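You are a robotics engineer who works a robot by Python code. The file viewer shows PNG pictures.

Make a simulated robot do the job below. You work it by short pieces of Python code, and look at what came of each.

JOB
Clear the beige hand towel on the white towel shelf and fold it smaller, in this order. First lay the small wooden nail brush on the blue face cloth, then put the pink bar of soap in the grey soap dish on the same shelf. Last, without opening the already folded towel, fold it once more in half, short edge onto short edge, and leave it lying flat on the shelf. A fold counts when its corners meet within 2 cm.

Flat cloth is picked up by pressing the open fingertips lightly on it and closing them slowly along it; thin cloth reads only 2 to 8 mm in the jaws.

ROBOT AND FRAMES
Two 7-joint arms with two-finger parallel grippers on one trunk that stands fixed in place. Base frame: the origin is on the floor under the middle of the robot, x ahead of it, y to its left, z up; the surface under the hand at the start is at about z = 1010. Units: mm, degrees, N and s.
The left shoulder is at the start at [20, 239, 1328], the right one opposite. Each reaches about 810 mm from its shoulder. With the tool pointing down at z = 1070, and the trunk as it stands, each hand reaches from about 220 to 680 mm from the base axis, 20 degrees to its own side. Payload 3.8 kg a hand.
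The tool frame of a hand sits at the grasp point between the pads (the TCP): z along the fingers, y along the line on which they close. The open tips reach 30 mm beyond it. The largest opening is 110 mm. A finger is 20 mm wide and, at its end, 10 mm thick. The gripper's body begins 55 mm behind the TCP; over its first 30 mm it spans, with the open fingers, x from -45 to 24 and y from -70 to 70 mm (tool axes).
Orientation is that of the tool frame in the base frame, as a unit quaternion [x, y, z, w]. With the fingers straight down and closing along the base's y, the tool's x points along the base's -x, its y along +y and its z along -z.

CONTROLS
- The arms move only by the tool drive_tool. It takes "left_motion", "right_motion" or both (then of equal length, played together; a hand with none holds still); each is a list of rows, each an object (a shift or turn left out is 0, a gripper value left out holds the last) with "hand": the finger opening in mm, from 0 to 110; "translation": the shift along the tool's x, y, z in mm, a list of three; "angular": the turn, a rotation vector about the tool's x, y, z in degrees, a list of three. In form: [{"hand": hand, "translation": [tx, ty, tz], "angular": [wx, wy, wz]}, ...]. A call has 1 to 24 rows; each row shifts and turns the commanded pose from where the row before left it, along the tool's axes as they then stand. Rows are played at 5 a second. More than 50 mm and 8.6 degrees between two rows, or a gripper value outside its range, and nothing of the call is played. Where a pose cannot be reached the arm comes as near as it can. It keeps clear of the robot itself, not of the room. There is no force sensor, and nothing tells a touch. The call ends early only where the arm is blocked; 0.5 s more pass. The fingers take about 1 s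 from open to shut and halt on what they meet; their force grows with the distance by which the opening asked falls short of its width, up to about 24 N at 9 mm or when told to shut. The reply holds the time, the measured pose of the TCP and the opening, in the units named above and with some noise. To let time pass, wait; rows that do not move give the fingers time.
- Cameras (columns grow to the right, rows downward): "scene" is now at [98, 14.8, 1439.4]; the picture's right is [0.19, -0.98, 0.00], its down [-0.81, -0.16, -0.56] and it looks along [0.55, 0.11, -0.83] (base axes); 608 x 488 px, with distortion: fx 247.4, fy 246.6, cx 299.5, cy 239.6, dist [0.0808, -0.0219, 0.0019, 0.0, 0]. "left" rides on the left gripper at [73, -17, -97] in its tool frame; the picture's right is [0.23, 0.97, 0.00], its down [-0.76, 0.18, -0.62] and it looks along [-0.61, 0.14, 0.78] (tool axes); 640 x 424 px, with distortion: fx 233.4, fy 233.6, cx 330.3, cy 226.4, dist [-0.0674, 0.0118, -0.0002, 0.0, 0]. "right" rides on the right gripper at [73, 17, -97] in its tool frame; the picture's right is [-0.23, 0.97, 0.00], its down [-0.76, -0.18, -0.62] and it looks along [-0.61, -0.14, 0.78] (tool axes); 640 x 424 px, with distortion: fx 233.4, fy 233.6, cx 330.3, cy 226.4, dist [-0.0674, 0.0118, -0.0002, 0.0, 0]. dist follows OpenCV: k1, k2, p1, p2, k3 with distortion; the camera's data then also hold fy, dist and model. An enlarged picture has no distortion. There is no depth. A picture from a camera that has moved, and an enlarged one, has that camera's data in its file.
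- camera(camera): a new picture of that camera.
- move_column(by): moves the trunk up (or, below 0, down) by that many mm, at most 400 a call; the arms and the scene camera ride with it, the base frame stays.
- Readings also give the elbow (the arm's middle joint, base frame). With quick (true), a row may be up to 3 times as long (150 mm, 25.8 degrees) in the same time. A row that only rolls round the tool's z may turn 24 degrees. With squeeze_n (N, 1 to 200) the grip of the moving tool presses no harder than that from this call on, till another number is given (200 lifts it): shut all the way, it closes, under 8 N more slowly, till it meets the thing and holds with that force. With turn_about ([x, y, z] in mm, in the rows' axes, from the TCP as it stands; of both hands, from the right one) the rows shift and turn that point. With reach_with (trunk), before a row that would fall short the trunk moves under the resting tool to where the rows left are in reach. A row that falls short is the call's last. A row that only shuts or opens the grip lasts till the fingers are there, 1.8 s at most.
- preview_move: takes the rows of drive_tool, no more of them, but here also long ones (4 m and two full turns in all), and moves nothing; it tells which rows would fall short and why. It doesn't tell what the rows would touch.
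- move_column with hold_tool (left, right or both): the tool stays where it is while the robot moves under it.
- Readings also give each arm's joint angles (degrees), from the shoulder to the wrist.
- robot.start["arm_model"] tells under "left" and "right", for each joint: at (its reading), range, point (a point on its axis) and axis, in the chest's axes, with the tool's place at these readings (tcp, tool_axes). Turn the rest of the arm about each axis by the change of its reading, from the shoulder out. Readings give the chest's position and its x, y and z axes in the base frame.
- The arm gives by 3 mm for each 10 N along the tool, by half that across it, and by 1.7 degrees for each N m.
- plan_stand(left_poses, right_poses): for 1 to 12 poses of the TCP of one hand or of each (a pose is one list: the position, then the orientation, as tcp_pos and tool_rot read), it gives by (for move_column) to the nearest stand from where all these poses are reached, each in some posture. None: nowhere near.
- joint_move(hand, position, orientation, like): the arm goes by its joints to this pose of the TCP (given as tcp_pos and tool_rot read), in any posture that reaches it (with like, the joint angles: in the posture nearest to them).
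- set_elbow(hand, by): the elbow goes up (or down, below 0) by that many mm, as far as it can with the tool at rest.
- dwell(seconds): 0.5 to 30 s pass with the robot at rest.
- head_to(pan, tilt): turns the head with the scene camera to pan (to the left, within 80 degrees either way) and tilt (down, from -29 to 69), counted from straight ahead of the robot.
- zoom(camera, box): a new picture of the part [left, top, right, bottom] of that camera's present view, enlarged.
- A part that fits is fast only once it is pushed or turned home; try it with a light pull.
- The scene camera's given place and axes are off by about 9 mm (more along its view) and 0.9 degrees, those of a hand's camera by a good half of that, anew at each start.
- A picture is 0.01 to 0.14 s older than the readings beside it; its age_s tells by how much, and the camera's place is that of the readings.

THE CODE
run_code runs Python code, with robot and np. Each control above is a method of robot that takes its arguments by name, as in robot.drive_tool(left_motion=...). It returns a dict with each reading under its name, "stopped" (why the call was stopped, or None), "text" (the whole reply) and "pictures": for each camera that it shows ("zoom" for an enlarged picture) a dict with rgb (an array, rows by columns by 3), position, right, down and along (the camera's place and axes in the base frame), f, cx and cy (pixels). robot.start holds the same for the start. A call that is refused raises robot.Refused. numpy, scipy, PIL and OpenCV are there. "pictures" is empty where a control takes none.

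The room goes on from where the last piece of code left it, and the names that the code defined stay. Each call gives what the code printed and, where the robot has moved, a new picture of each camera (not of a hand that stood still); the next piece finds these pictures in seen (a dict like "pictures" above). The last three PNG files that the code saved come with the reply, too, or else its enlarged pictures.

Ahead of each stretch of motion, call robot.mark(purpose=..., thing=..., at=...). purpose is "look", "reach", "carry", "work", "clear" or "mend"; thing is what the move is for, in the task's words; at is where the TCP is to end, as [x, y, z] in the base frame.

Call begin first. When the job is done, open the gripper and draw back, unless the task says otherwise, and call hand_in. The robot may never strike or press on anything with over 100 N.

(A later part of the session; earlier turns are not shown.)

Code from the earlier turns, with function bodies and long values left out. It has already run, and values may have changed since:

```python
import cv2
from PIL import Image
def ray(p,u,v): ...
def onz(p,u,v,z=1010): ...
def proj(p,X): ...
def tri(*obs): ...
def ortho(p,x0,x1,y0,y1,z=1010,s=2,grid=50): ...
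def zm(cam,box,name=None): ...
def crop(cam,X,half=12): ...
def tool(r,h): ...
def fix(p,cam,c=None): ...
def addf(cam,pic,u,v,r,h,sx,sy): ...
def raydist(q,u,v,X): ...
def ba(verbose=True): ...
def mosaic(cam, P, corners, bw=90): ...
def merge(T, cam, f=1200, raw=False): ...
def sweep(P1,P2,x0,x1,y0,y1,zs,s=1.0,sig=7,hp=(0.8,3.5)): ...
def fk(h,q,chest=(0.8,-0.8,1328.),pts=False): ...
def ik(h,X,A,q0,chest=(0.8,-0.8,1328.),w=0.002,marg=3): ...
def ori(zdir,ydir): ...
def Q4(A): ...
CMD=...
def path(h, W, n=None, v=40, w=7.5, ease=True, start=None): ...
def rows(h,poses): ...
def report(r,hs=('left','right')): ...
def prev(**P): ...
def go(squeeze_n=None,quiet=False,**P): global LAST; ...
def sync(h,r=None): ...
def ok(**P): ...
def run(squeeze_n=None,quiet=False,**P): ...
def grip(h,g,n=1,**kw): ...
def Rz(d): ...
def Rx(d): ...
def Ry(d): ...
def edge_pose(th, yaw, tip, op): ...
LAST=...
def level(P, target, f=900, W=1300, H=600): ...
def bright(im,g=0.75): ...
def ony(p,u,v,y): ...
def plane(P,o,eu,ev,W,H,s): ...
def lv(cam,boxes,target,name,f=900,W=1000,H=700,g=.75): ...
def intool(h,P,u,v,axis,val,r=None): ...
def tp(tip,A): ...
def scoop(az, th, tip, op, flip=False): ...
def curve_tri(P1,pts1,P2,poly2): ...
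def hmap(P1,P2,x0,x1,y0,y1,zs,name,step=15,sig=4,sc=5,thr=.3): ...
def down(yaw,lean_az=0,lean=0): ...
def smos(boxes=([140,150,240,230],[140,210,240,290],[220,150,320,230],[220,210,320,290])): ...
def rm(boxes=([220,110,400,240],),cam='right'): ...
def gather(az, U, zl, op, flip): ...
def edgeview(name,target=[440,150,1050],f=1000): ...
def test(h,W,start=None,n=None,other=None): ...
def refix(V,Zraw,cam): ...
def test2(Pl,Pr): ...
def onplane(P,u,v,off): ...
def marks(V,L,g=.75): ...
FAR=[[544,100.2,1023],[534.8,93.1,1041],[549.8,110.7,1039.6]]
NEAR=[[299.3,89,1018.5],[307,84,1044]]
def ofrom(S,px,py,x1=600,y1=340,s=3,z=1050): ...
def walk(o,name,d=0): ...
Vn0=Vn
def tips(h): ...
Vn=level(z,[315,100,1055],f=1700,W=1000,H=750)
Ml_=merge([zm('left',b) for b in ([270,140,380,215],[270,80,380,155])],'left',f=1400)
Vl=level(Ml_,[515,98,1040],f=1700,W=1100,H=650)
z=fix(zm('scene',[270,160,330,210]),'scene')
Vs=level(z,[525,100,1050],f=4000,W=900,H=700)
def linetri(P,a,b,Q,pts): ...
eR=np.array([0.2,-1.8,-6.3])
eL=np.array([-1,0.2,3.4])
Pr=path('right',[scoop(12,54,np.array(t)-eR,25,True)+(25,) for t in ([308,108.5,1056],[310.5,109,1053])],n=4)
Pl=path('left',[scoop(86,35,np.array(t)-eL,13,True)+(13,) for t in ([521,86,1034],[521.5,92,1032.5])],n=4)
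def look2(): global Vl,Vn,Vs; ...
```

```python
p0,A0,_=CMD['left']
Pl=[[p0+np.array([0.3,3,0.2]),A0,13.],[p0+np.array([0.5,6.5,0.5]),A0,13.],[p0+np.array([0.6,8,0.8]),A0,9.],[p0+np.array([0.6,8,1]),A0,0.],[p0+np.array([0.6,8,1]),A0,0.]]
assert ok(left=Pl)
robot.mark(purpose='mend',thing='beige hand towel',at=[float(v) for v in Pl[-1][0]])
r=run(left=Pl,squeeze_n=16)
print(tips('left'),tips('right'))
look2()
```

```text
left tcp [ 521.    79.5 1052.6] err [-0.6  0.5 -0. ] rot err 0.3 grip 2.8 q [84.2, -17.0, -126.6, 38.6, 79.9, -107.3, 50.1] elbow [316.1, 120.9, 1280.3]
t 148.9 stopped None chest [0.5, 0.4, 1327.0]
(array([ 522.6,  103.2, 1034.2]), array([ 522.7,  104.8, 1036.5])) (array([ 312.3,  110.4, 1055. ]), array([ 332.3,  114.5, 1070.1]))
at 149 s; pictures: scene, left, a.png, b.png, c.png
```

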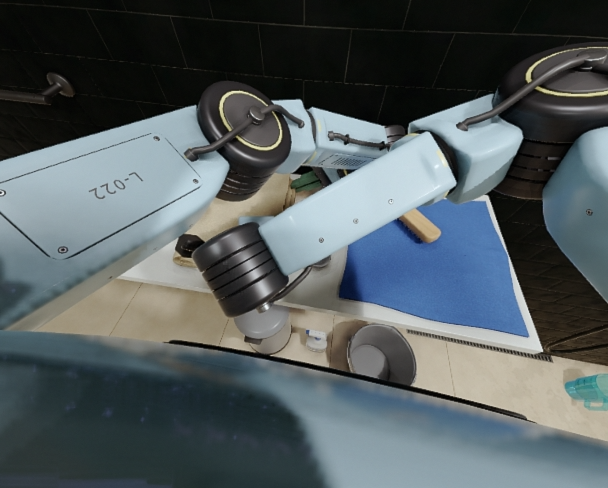

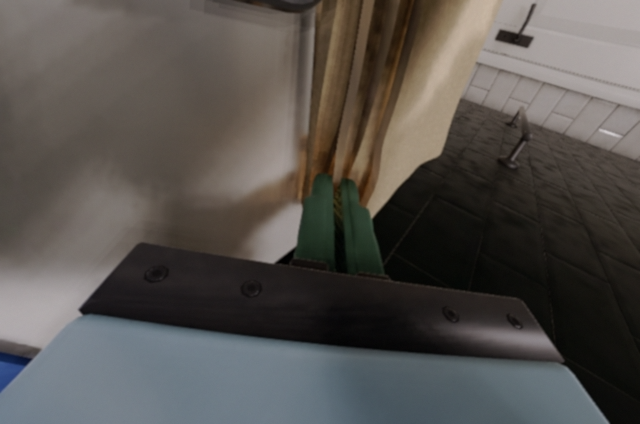

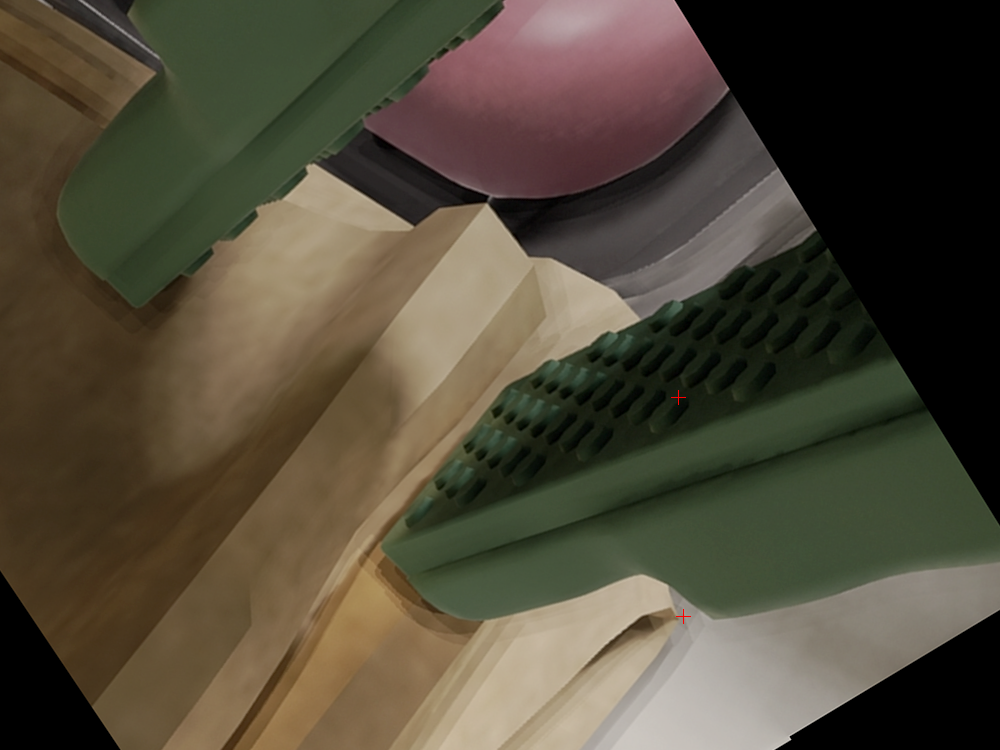

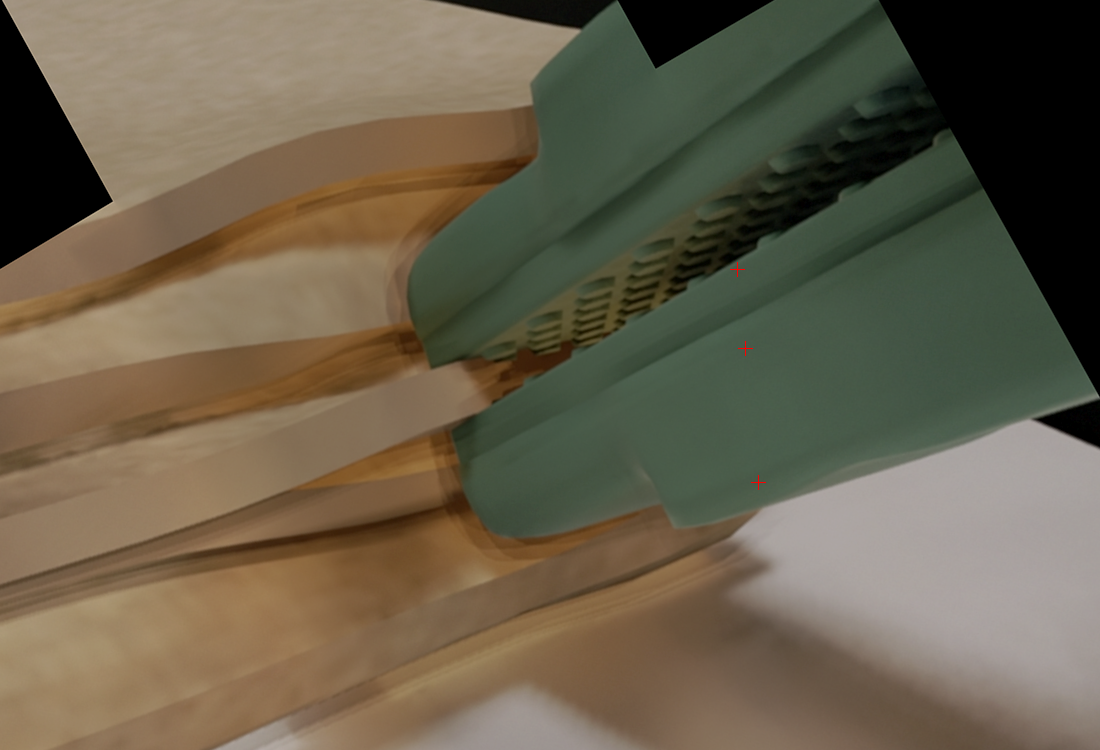

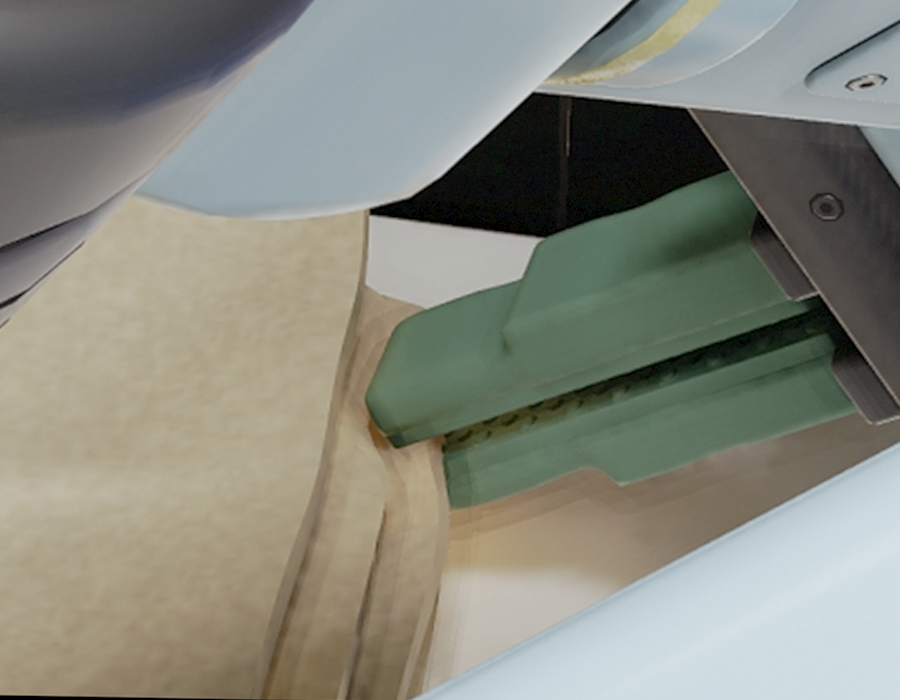

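```python
p0,A0,_=CMD['right'];up=A0[:,1];dz=A0[:,2]*1.5
Pr=[[p0+dz*.7-up*1,A0,21.],[p0+dz-up*3.5,A0,15.],[p0+dz-up*6,A0,9.],[p0+dz-up*7.5,A0,0.],[p0+dz-up*7.5,A0,0.]]
assert ok(right=Pr)
robot.mark(purpose='mend',thing='beige hand towel',at=[float(v) for v in Pr[-1][0]])
r=run(right=Pr,squeeze_n=16)
print(tips('left'),tips('right'))
look2()
Mf=rm(([430,95,530,175],));Image.fromarray(bright(cv2.resize(Mf['rgb'],None,fx=2,fy=2,interpolation=cv2.INTER_CUBIC),.7)).save('c.png')
```

```text
right tcp [ 297.7  107.3 1080.3] err [-0.2 -0.9 -5. ] rot err 0.7 grip 5.0 q [89.6, -8.4, -107.4, 117.0, -131.2, 91.5, 29.1] elbow [333.4, -164.0, 1316.4]
t 150.1 stopped None chest [0.5, 0.4, 1327.0]
(array([ 522.7,  103.4, 1034.2]), array([ 522.8,  105. , 1036.5])) (array([ 313.2,  110.7, 1054.7]), array([ 317.1,  111.5, 1057.7]))
at 150 s; pictures: scene, right, a.png, b.png, c.png
```

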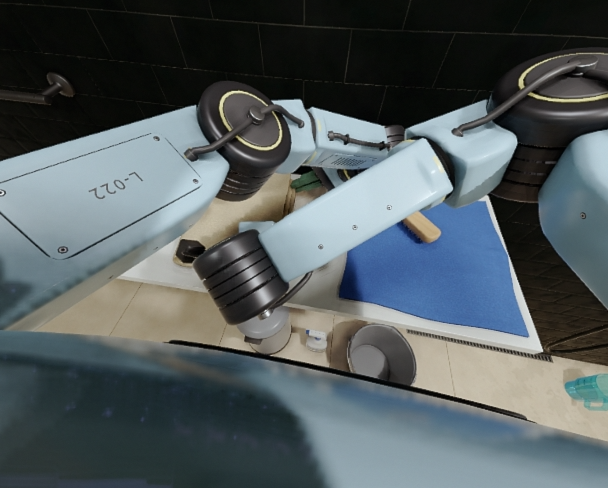

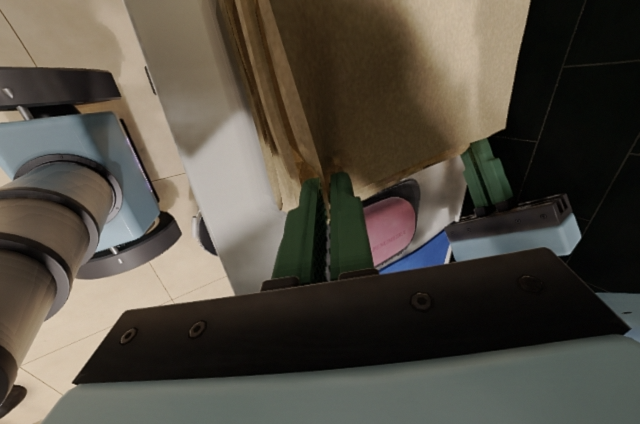

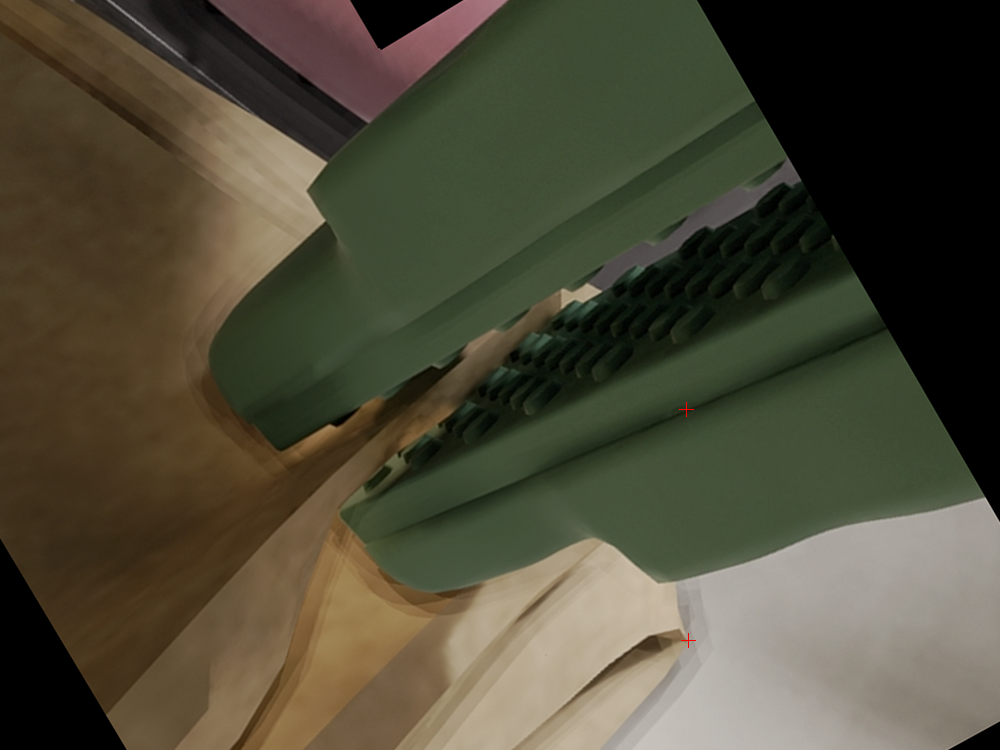

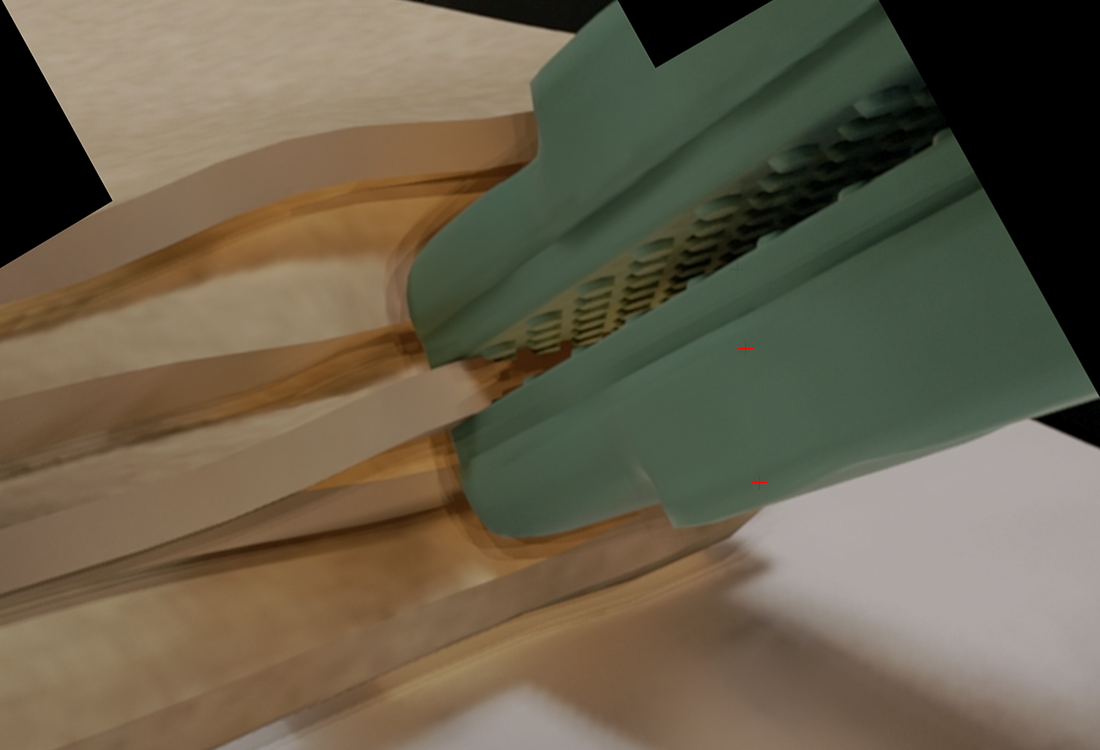

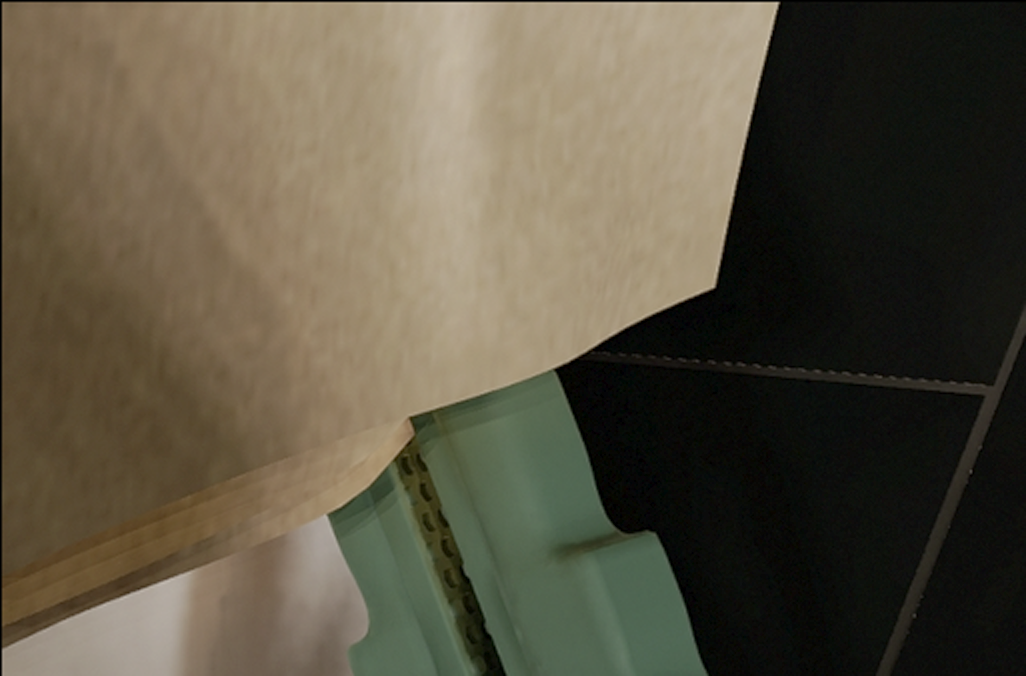

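```python
p0,A0,_=CMD['right'];t0=p0+30*A0[:,2]
W=[]
for d,th in (([-1,0,4],52),([-7,-2,5],48)):
    _,A=scoop(10,th,[0,0,0],0,True);W.append((tp(t0+np.array(d),A),A,0))
Pr=path('right',W,n=8)
q0,B0,_=CMD['left'];u0=q0+30*B0[:,2]
W=[]
for d,az in (([1.5,1,10],86),([5,4,14],87),([11,8.5,14],88.5)):
    _,B=scoop(az,35,[0,0,0],0,True);W.append((tp(u0+np.array(d),B),B,0))
Pl=path('left',W,n=8)
assert ok(left=Pl,right=Pr)
robot.mark(purpose='mend',thing='beige hand towel',at=[float(v) for v in Pl[-1][0]])
r=run(left=Pl,right=Pr)
print(tips('left'),tips('right'))
look2()
Mf=rm(([410,80,530,175],));Image.fromarray(bright(cv2.resize(Mf['rgb'],None,fx=2,fy=2,interpolation=cv2.INTER_CUBIC),.7)).save('c.png')
```

```text
left tcp [ 532.4   87.4 1066.1] err [-1.3 -0.1 -0.5] rot err 0.1 grip 2.8 q [83.7, -18.3, -126.4, 31.4, 79.4, -108.3, 46.1] elbow [316.7, 115.4, 1275.9]
right tcp [ 288.4  104.6 1083.2] err [ 0.  -1.7 -5.1] rot err 0.5 grip 5.1 q [89.8, -11.2, -109.5, 119.1, -135.1, 96.7, 35.2] elbow [331.5, -146.7, 1317.2]
t 152.2 stopped None chest [0.5, 0.3, 1327.0]
(array([ 533.1,  111.2, 1047.8]), array([ 533.1,  112.8, 1050.1])) (array([ 306.3,  108. , 1059.2]), array([ 310. ,  108.6, 1062.6]))
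at 152 s; pictures: scene, right, left, a.png, b.png, c.png
```

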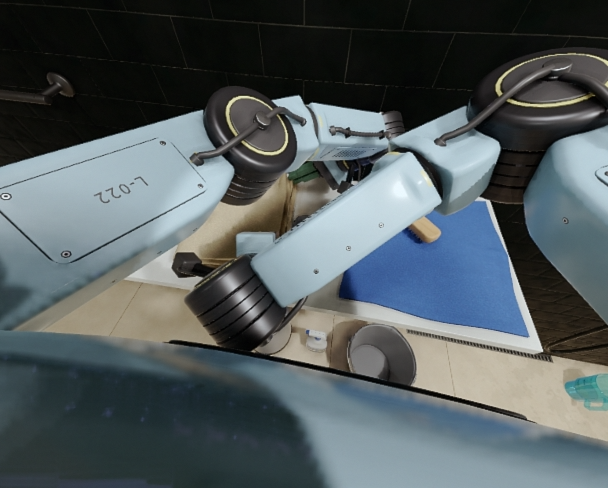

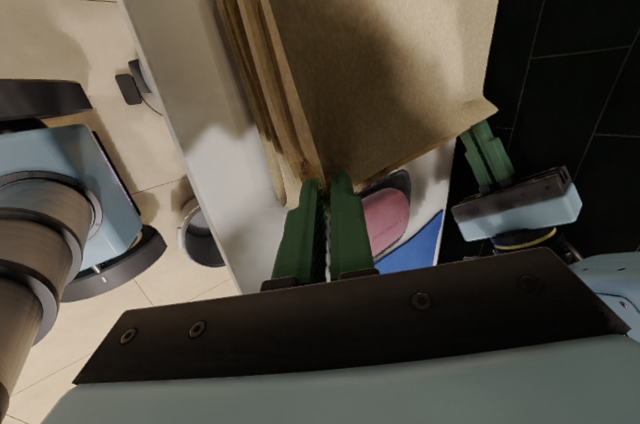

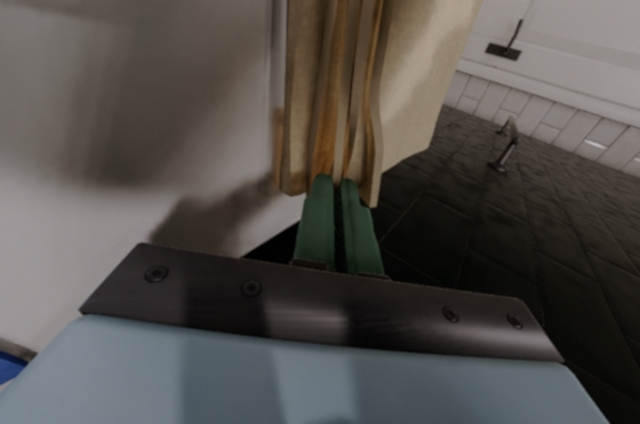

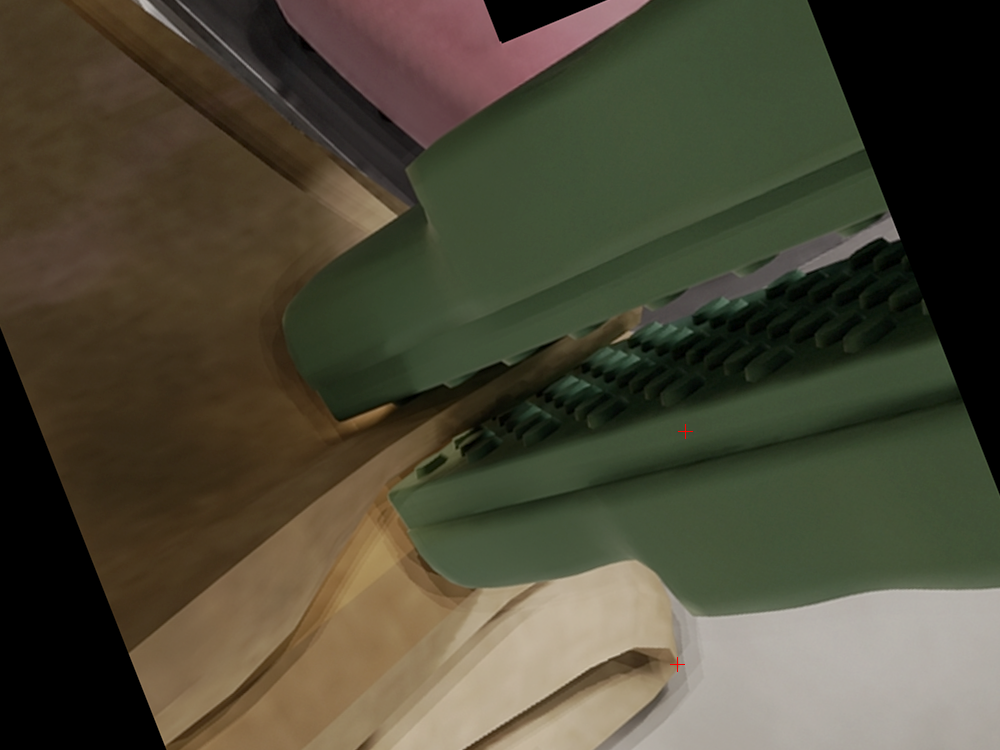

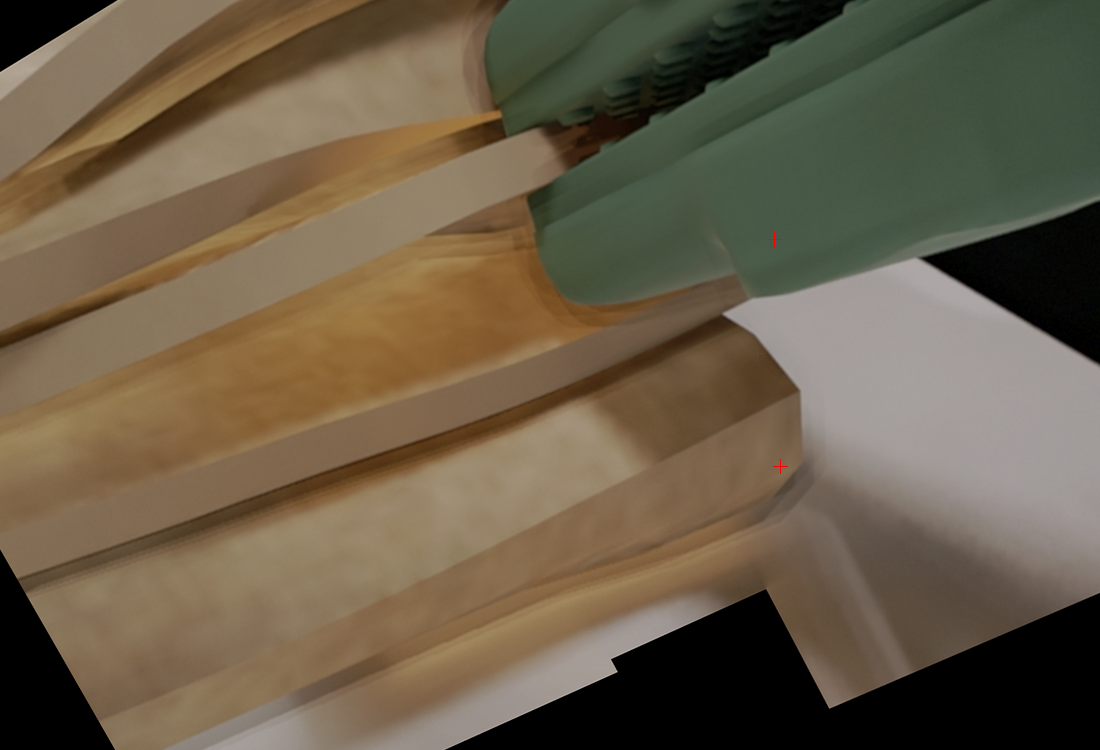

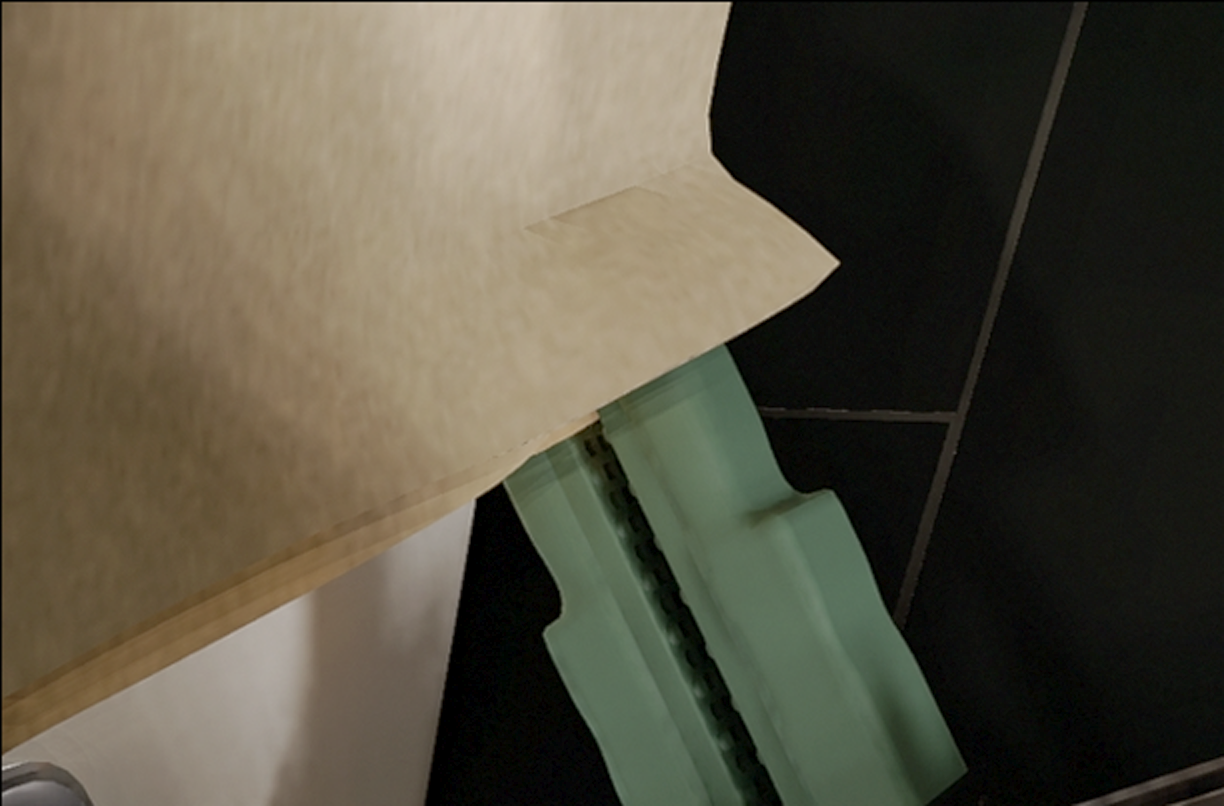

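```python
V=lv('left',([250,150,420,260],[250,80,430,190],[250,0,430,110],[380,60,500,180]),[500,110,1050],'c.png',f=1000,W=1400,H=800)
Image.fromarray(marks(V,FAR)).save('c.png')
S=smos()
Image.fromarray(ortho(S,251,600,20,340,z=1050,s=3,grid=50)).save('a.png')
```

```text
at 152 s; pictures: c.png, a.png
```

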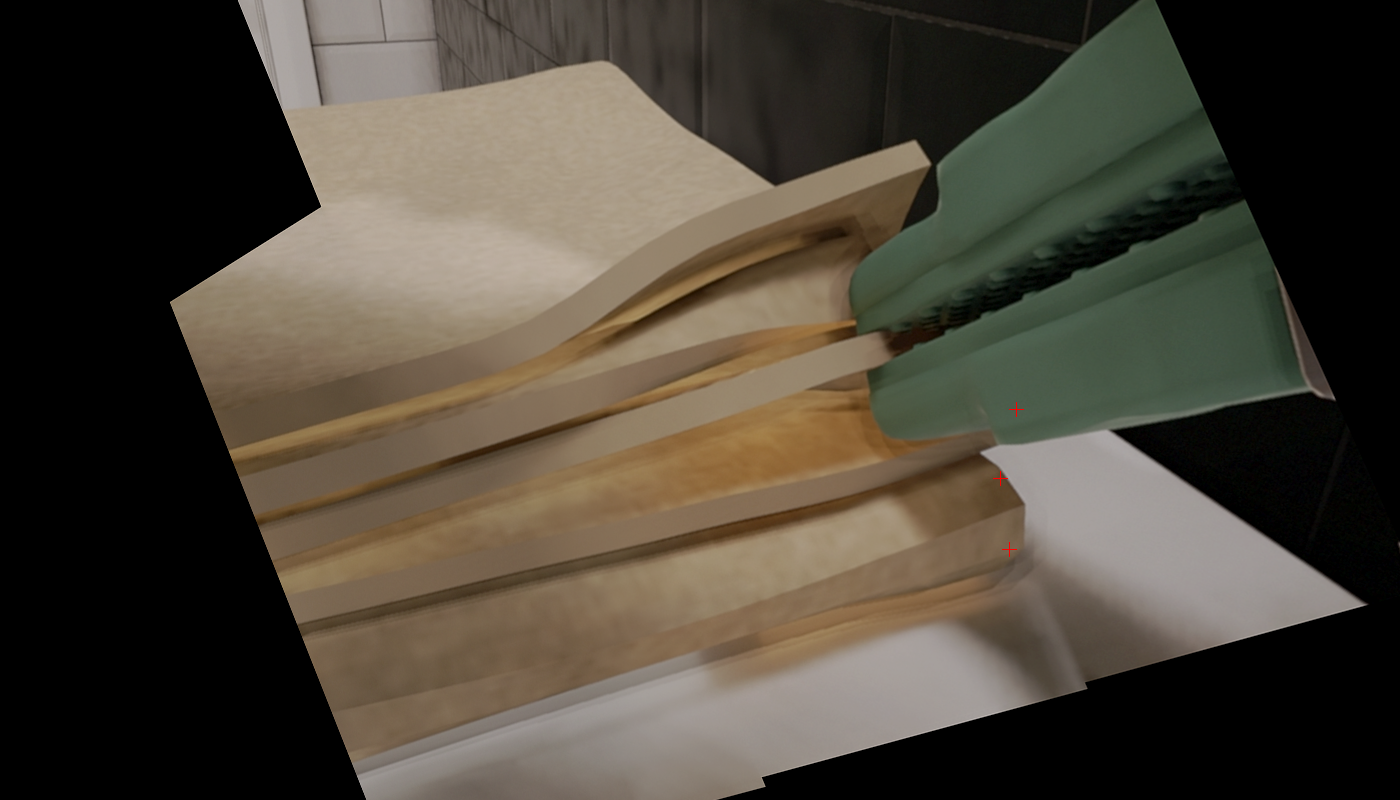

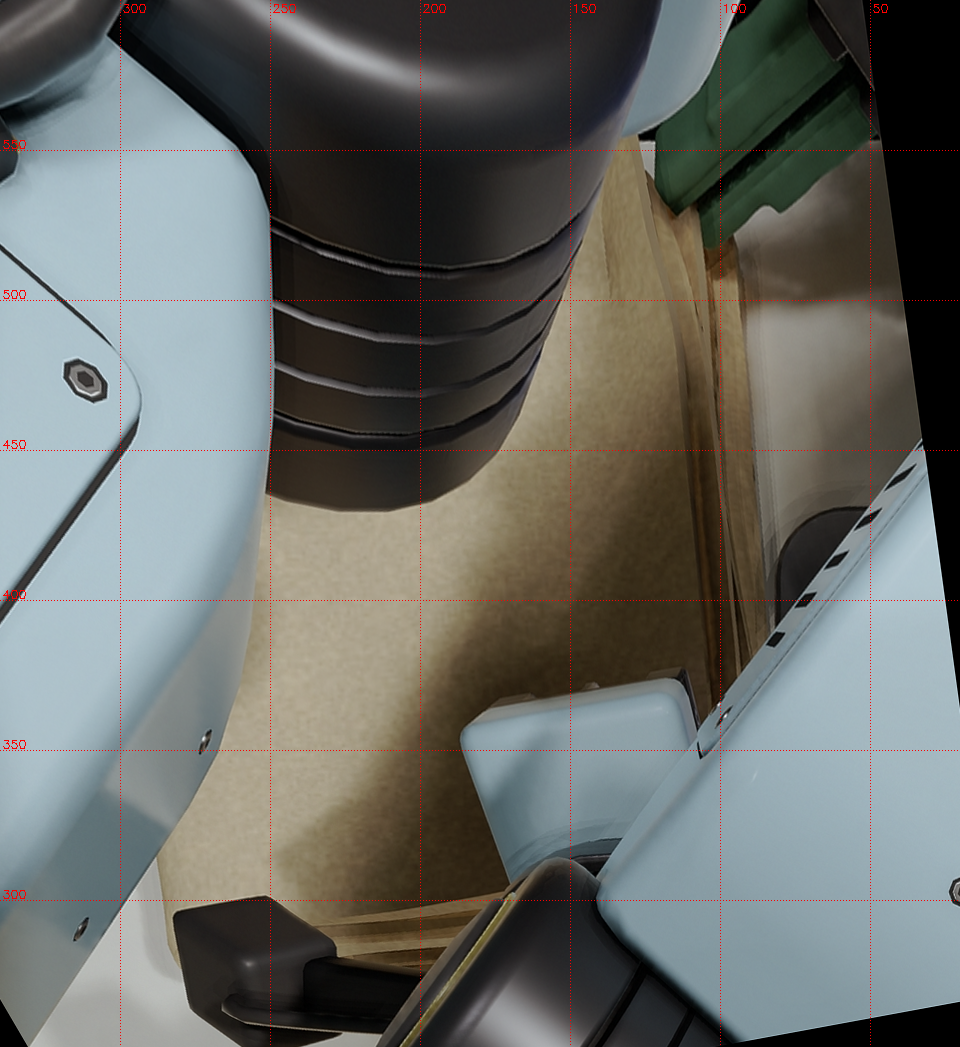

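```python
q0,B0,_=CMD['left'];upl=B0[:,1]
q1=q0+upl*3.5
Pl=[[q0+upl*2,B0,10.],[q1,B0,10.],[q1,B0,10.]]
qa,Ba=scoop(87,36,[535,98,1047],10,True)
qb,Bb=scoop(85,39,[528,82,1056],10,True)
Pl+=path('left',[(qa,Ba,10),(qb,Bb,10)],n=6,start=[q1,B0,10.])
print([ (p[0]+30*p[1][:,2]-p[1][:,1]*max(p[2],3)/2).round(0).tolist() for p in Pl])
assert ok(left=Pl)
robot.mark(purpose='clear',thing='beige hand towel',at=[float(v) for v in Pl[-1][0]])
r=run(left=Pl)
look2()
Mf=rm(([410,80,530,175],));Image.fromarray(bright(cv2.resize(Mf['rgb'],None,fx=2,fy=2,interpolation=cv2.INTER_CUBIC),.7)).save('a.png')
```

```text
[[534.0, 110.0, 1047.0], [534.0, 111.0, 1048.0], [534.0, 111.0, 1048.0], [535.0, 108.0, 1048.0], [535.0, 101.0, 1047.0], [535.0, 95.0, 1047.0], [533.0, 89.0, 1050.0], [530.0, 84.0, 1054.0], [528.0, 82.0, 1056.0]]
left tcp [ 526.5   60.8 1080. ] err [ 0.3 -1.1  1.2] rot err 0.4 grip 9.7 q [87.1, -17.3, -122.6, 38.6, 80.2, -107.7, 48.3] elbow [319.0, 119.6, 1293.8]
t 154.3 stopped None chest [0.5, 0.5, 1327.0]
at 154 s; pictures: scene, left, b.png, c.png, a.png
```

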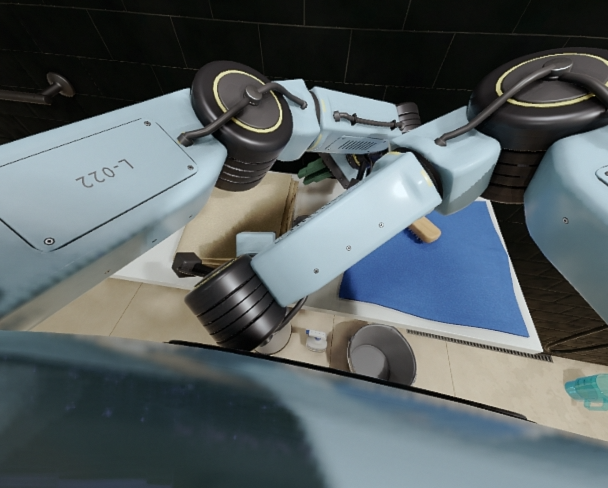

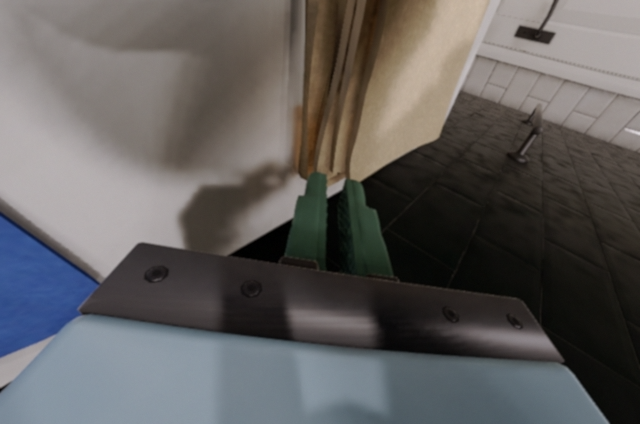

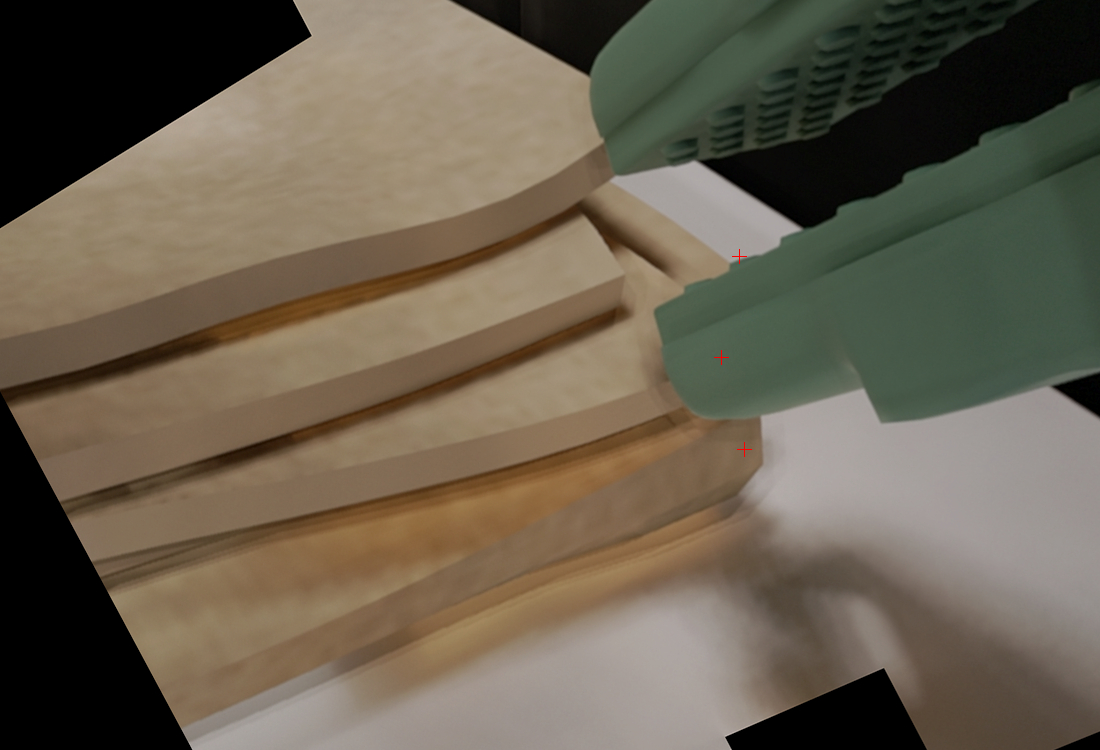

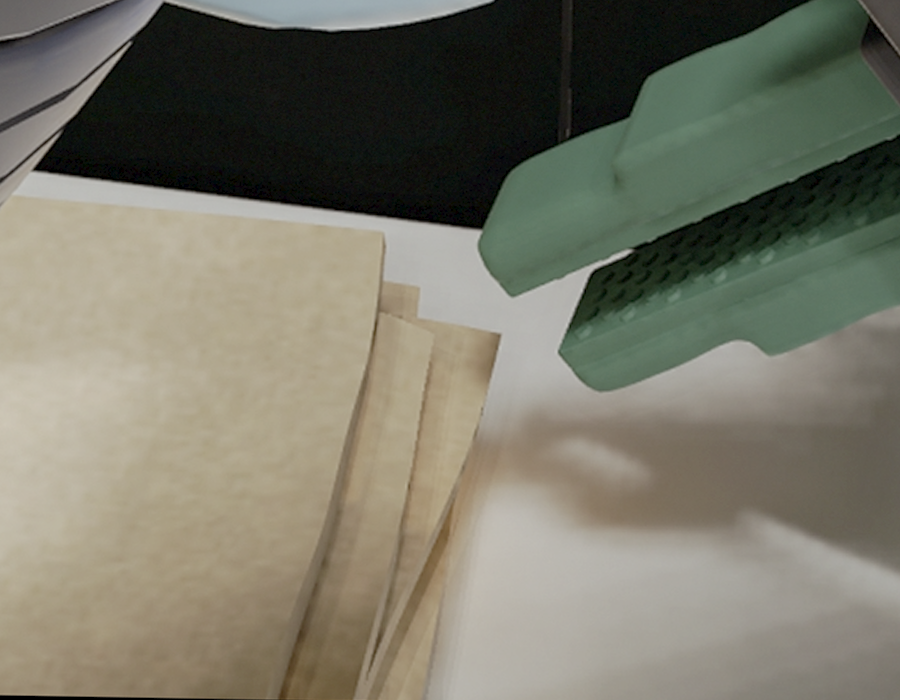

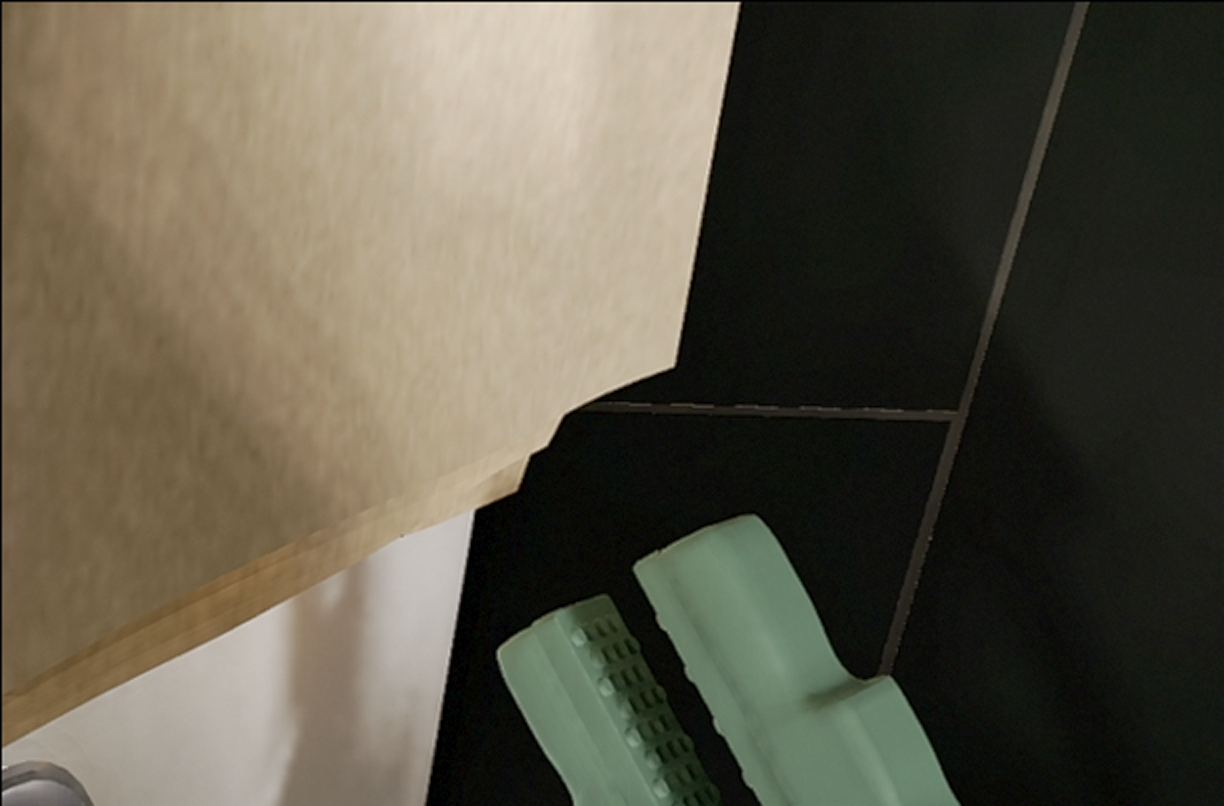

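```python
print('L4',tri((Vs,384,233),(Mf,676/2,367/2)),tri((Vs,384,233),(Vl,604,141)))
print('L3',tri((Vs,433,335),(Vl,625,273)),tri((Vs,433,335),(Mf,547/2,447/2)))
print('L2',tri((Vs,501,335),(Mf,518/2,490/2)),[onz(Vs,501,335,z).round(1) for z in (1040,1042,1044)])
print('L1',[onz(Vs,420,288,z).round(1) for z in (1038,1040,1042)])
print('L2 edge',linetri(Vs,(501,335),(478,420),Vl,[(650,390),(560,415)]),linetri(Vs,(478,420),(440,520),Vl,[(560,415),(400,452)]),linetri(Vs,(440,520),(372,675),Vl,[(400,452),(200,490)]))
```

```text
L4 (array([ 537.6,  113.1, 1060.6]), [0.5, 0.5]) (array([ 535.7,  112.8, 1058. ]), [2.9, 2.9])
L3 (array([ 531. ,  103.9, 1046.4]), [0.4, 0.4]) (array([ 529.3,  103.7, 1048.8]), [0.3, 0.3])
L2 (array([ 539.2,   95.3, 1041.9]), [0.4, 0.4]) [array([ 540.7,   95.3, 1040. ]), array([ 538.6,   94.9, 1042. ]), array([ 536.4,   94.4, 1044. ])]
L1 [array([ 551.1,  110.2, 1038. ]), array([ 548.9,  109.7, 1040. ]), array([ 546.7,  109.2, 1042. ])]
L2 edge [[528.3, 95.4, 1038.1], [518.2, 95.1, 1038.9]] [[518.4, 95.5, 1038.6], [502.3, 96.1, 1039.7]] [[502.3, 96.0, 1039.8], [484.4, 97.1, 1041.6]]
at 154 s; pictures: none, as the robot has not moved
```

```python
p0,A0,_=CMD['right'];t0=p0+30*A0[:,2]
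t1=t0+np.array([3.5,0,-2.5]);p1=tp(t1,A0)
Pr=[[tp(t0+np.array([2,0,-1.2]),A0),A0,0.],[p1,A0,0.],[p1,A0,12.],[p1+A0[:,1]*1.5,A0,20.],[p1+A0[:,1]*1.5,A0,20.]]
lo=Pr[-1][0]+30*A0[:,2]-A0[:,1]*10;print(lo)
W=[scoop(10,th,lo+np.array(d),20,True)+(20,) for d,th in (([-9,0,1],52),([-14,-2,14],55),([-14,-6,36],56))]
Pr+=path('right',W,n=7,start=Pr[-1])
print([ (p[0]+30*p[1][:,2]-p[1][:,1]*max(p[2],5)/2).round(0).tolist() for p in Pr])
print(test2([CMD['left']],Pr))
```

```text
[ 305.4  108.7 1057.8]
[[308.0, 110.0, 1063.0], [310.0, 110.0, 1062.0], [307.0, 109.0, 1060.0], [305.0, 109.0, 1058.0], [305.0, 109.0, 1058.0], [303.0, 109.0, 1058.0], [299.0, 109.0, 1058.0], [295.0, 109.0, 1060.0], [292.0, 107.0, 1070.0], [291.0, 105.0, 1079.0], [291.0, 104.0, 1089.0], [291.0, 103.0, 1094.0]]
OK
at 154 s; pictures: scene
```

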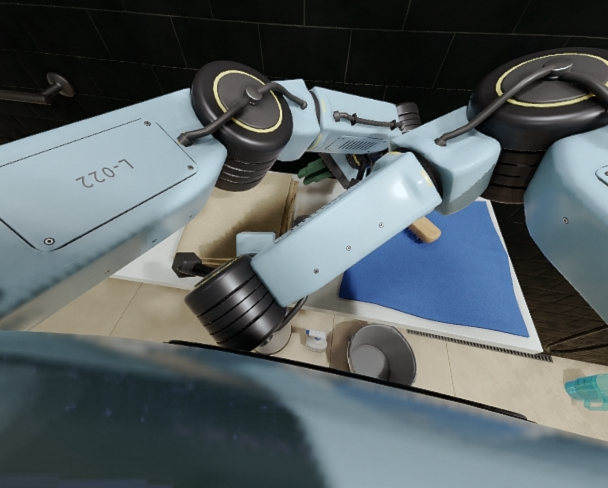

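```python
robot.mark(purpose='clear',thing='beige hand towel',at=[float(v) for v in Pr[-1][0]])
r=run(right=Pr)
print(tips('right'))
look2()
Mf=rm(([410,60,530,160],));Image.fromarray(bright(cv2.resize(Mf['rgb'],None,fx=2,fy=2,interpolation=cv2.INTER_CUBIC),.7)).save('c.png')
```

```text
right tcp [ 282.4   97.6 1120.9] err [-0.6 -3.7 -3.4] rot err 0.6 grip 20.0 q [92.2, -7.4, -100.6, 121.1, -124.0, 96.5, 29.8] elbow [336.8, -171.3, 1332.7]
t 157.2 stopped None chest [0.5, 0.3, 1327.0]
(array([ 291. ,   99.3, 1090.5]), array([ 307.2,  102.1, 1101.8]))
at 157 s; pictures: scene, right, a.png, b.png, c.png
```

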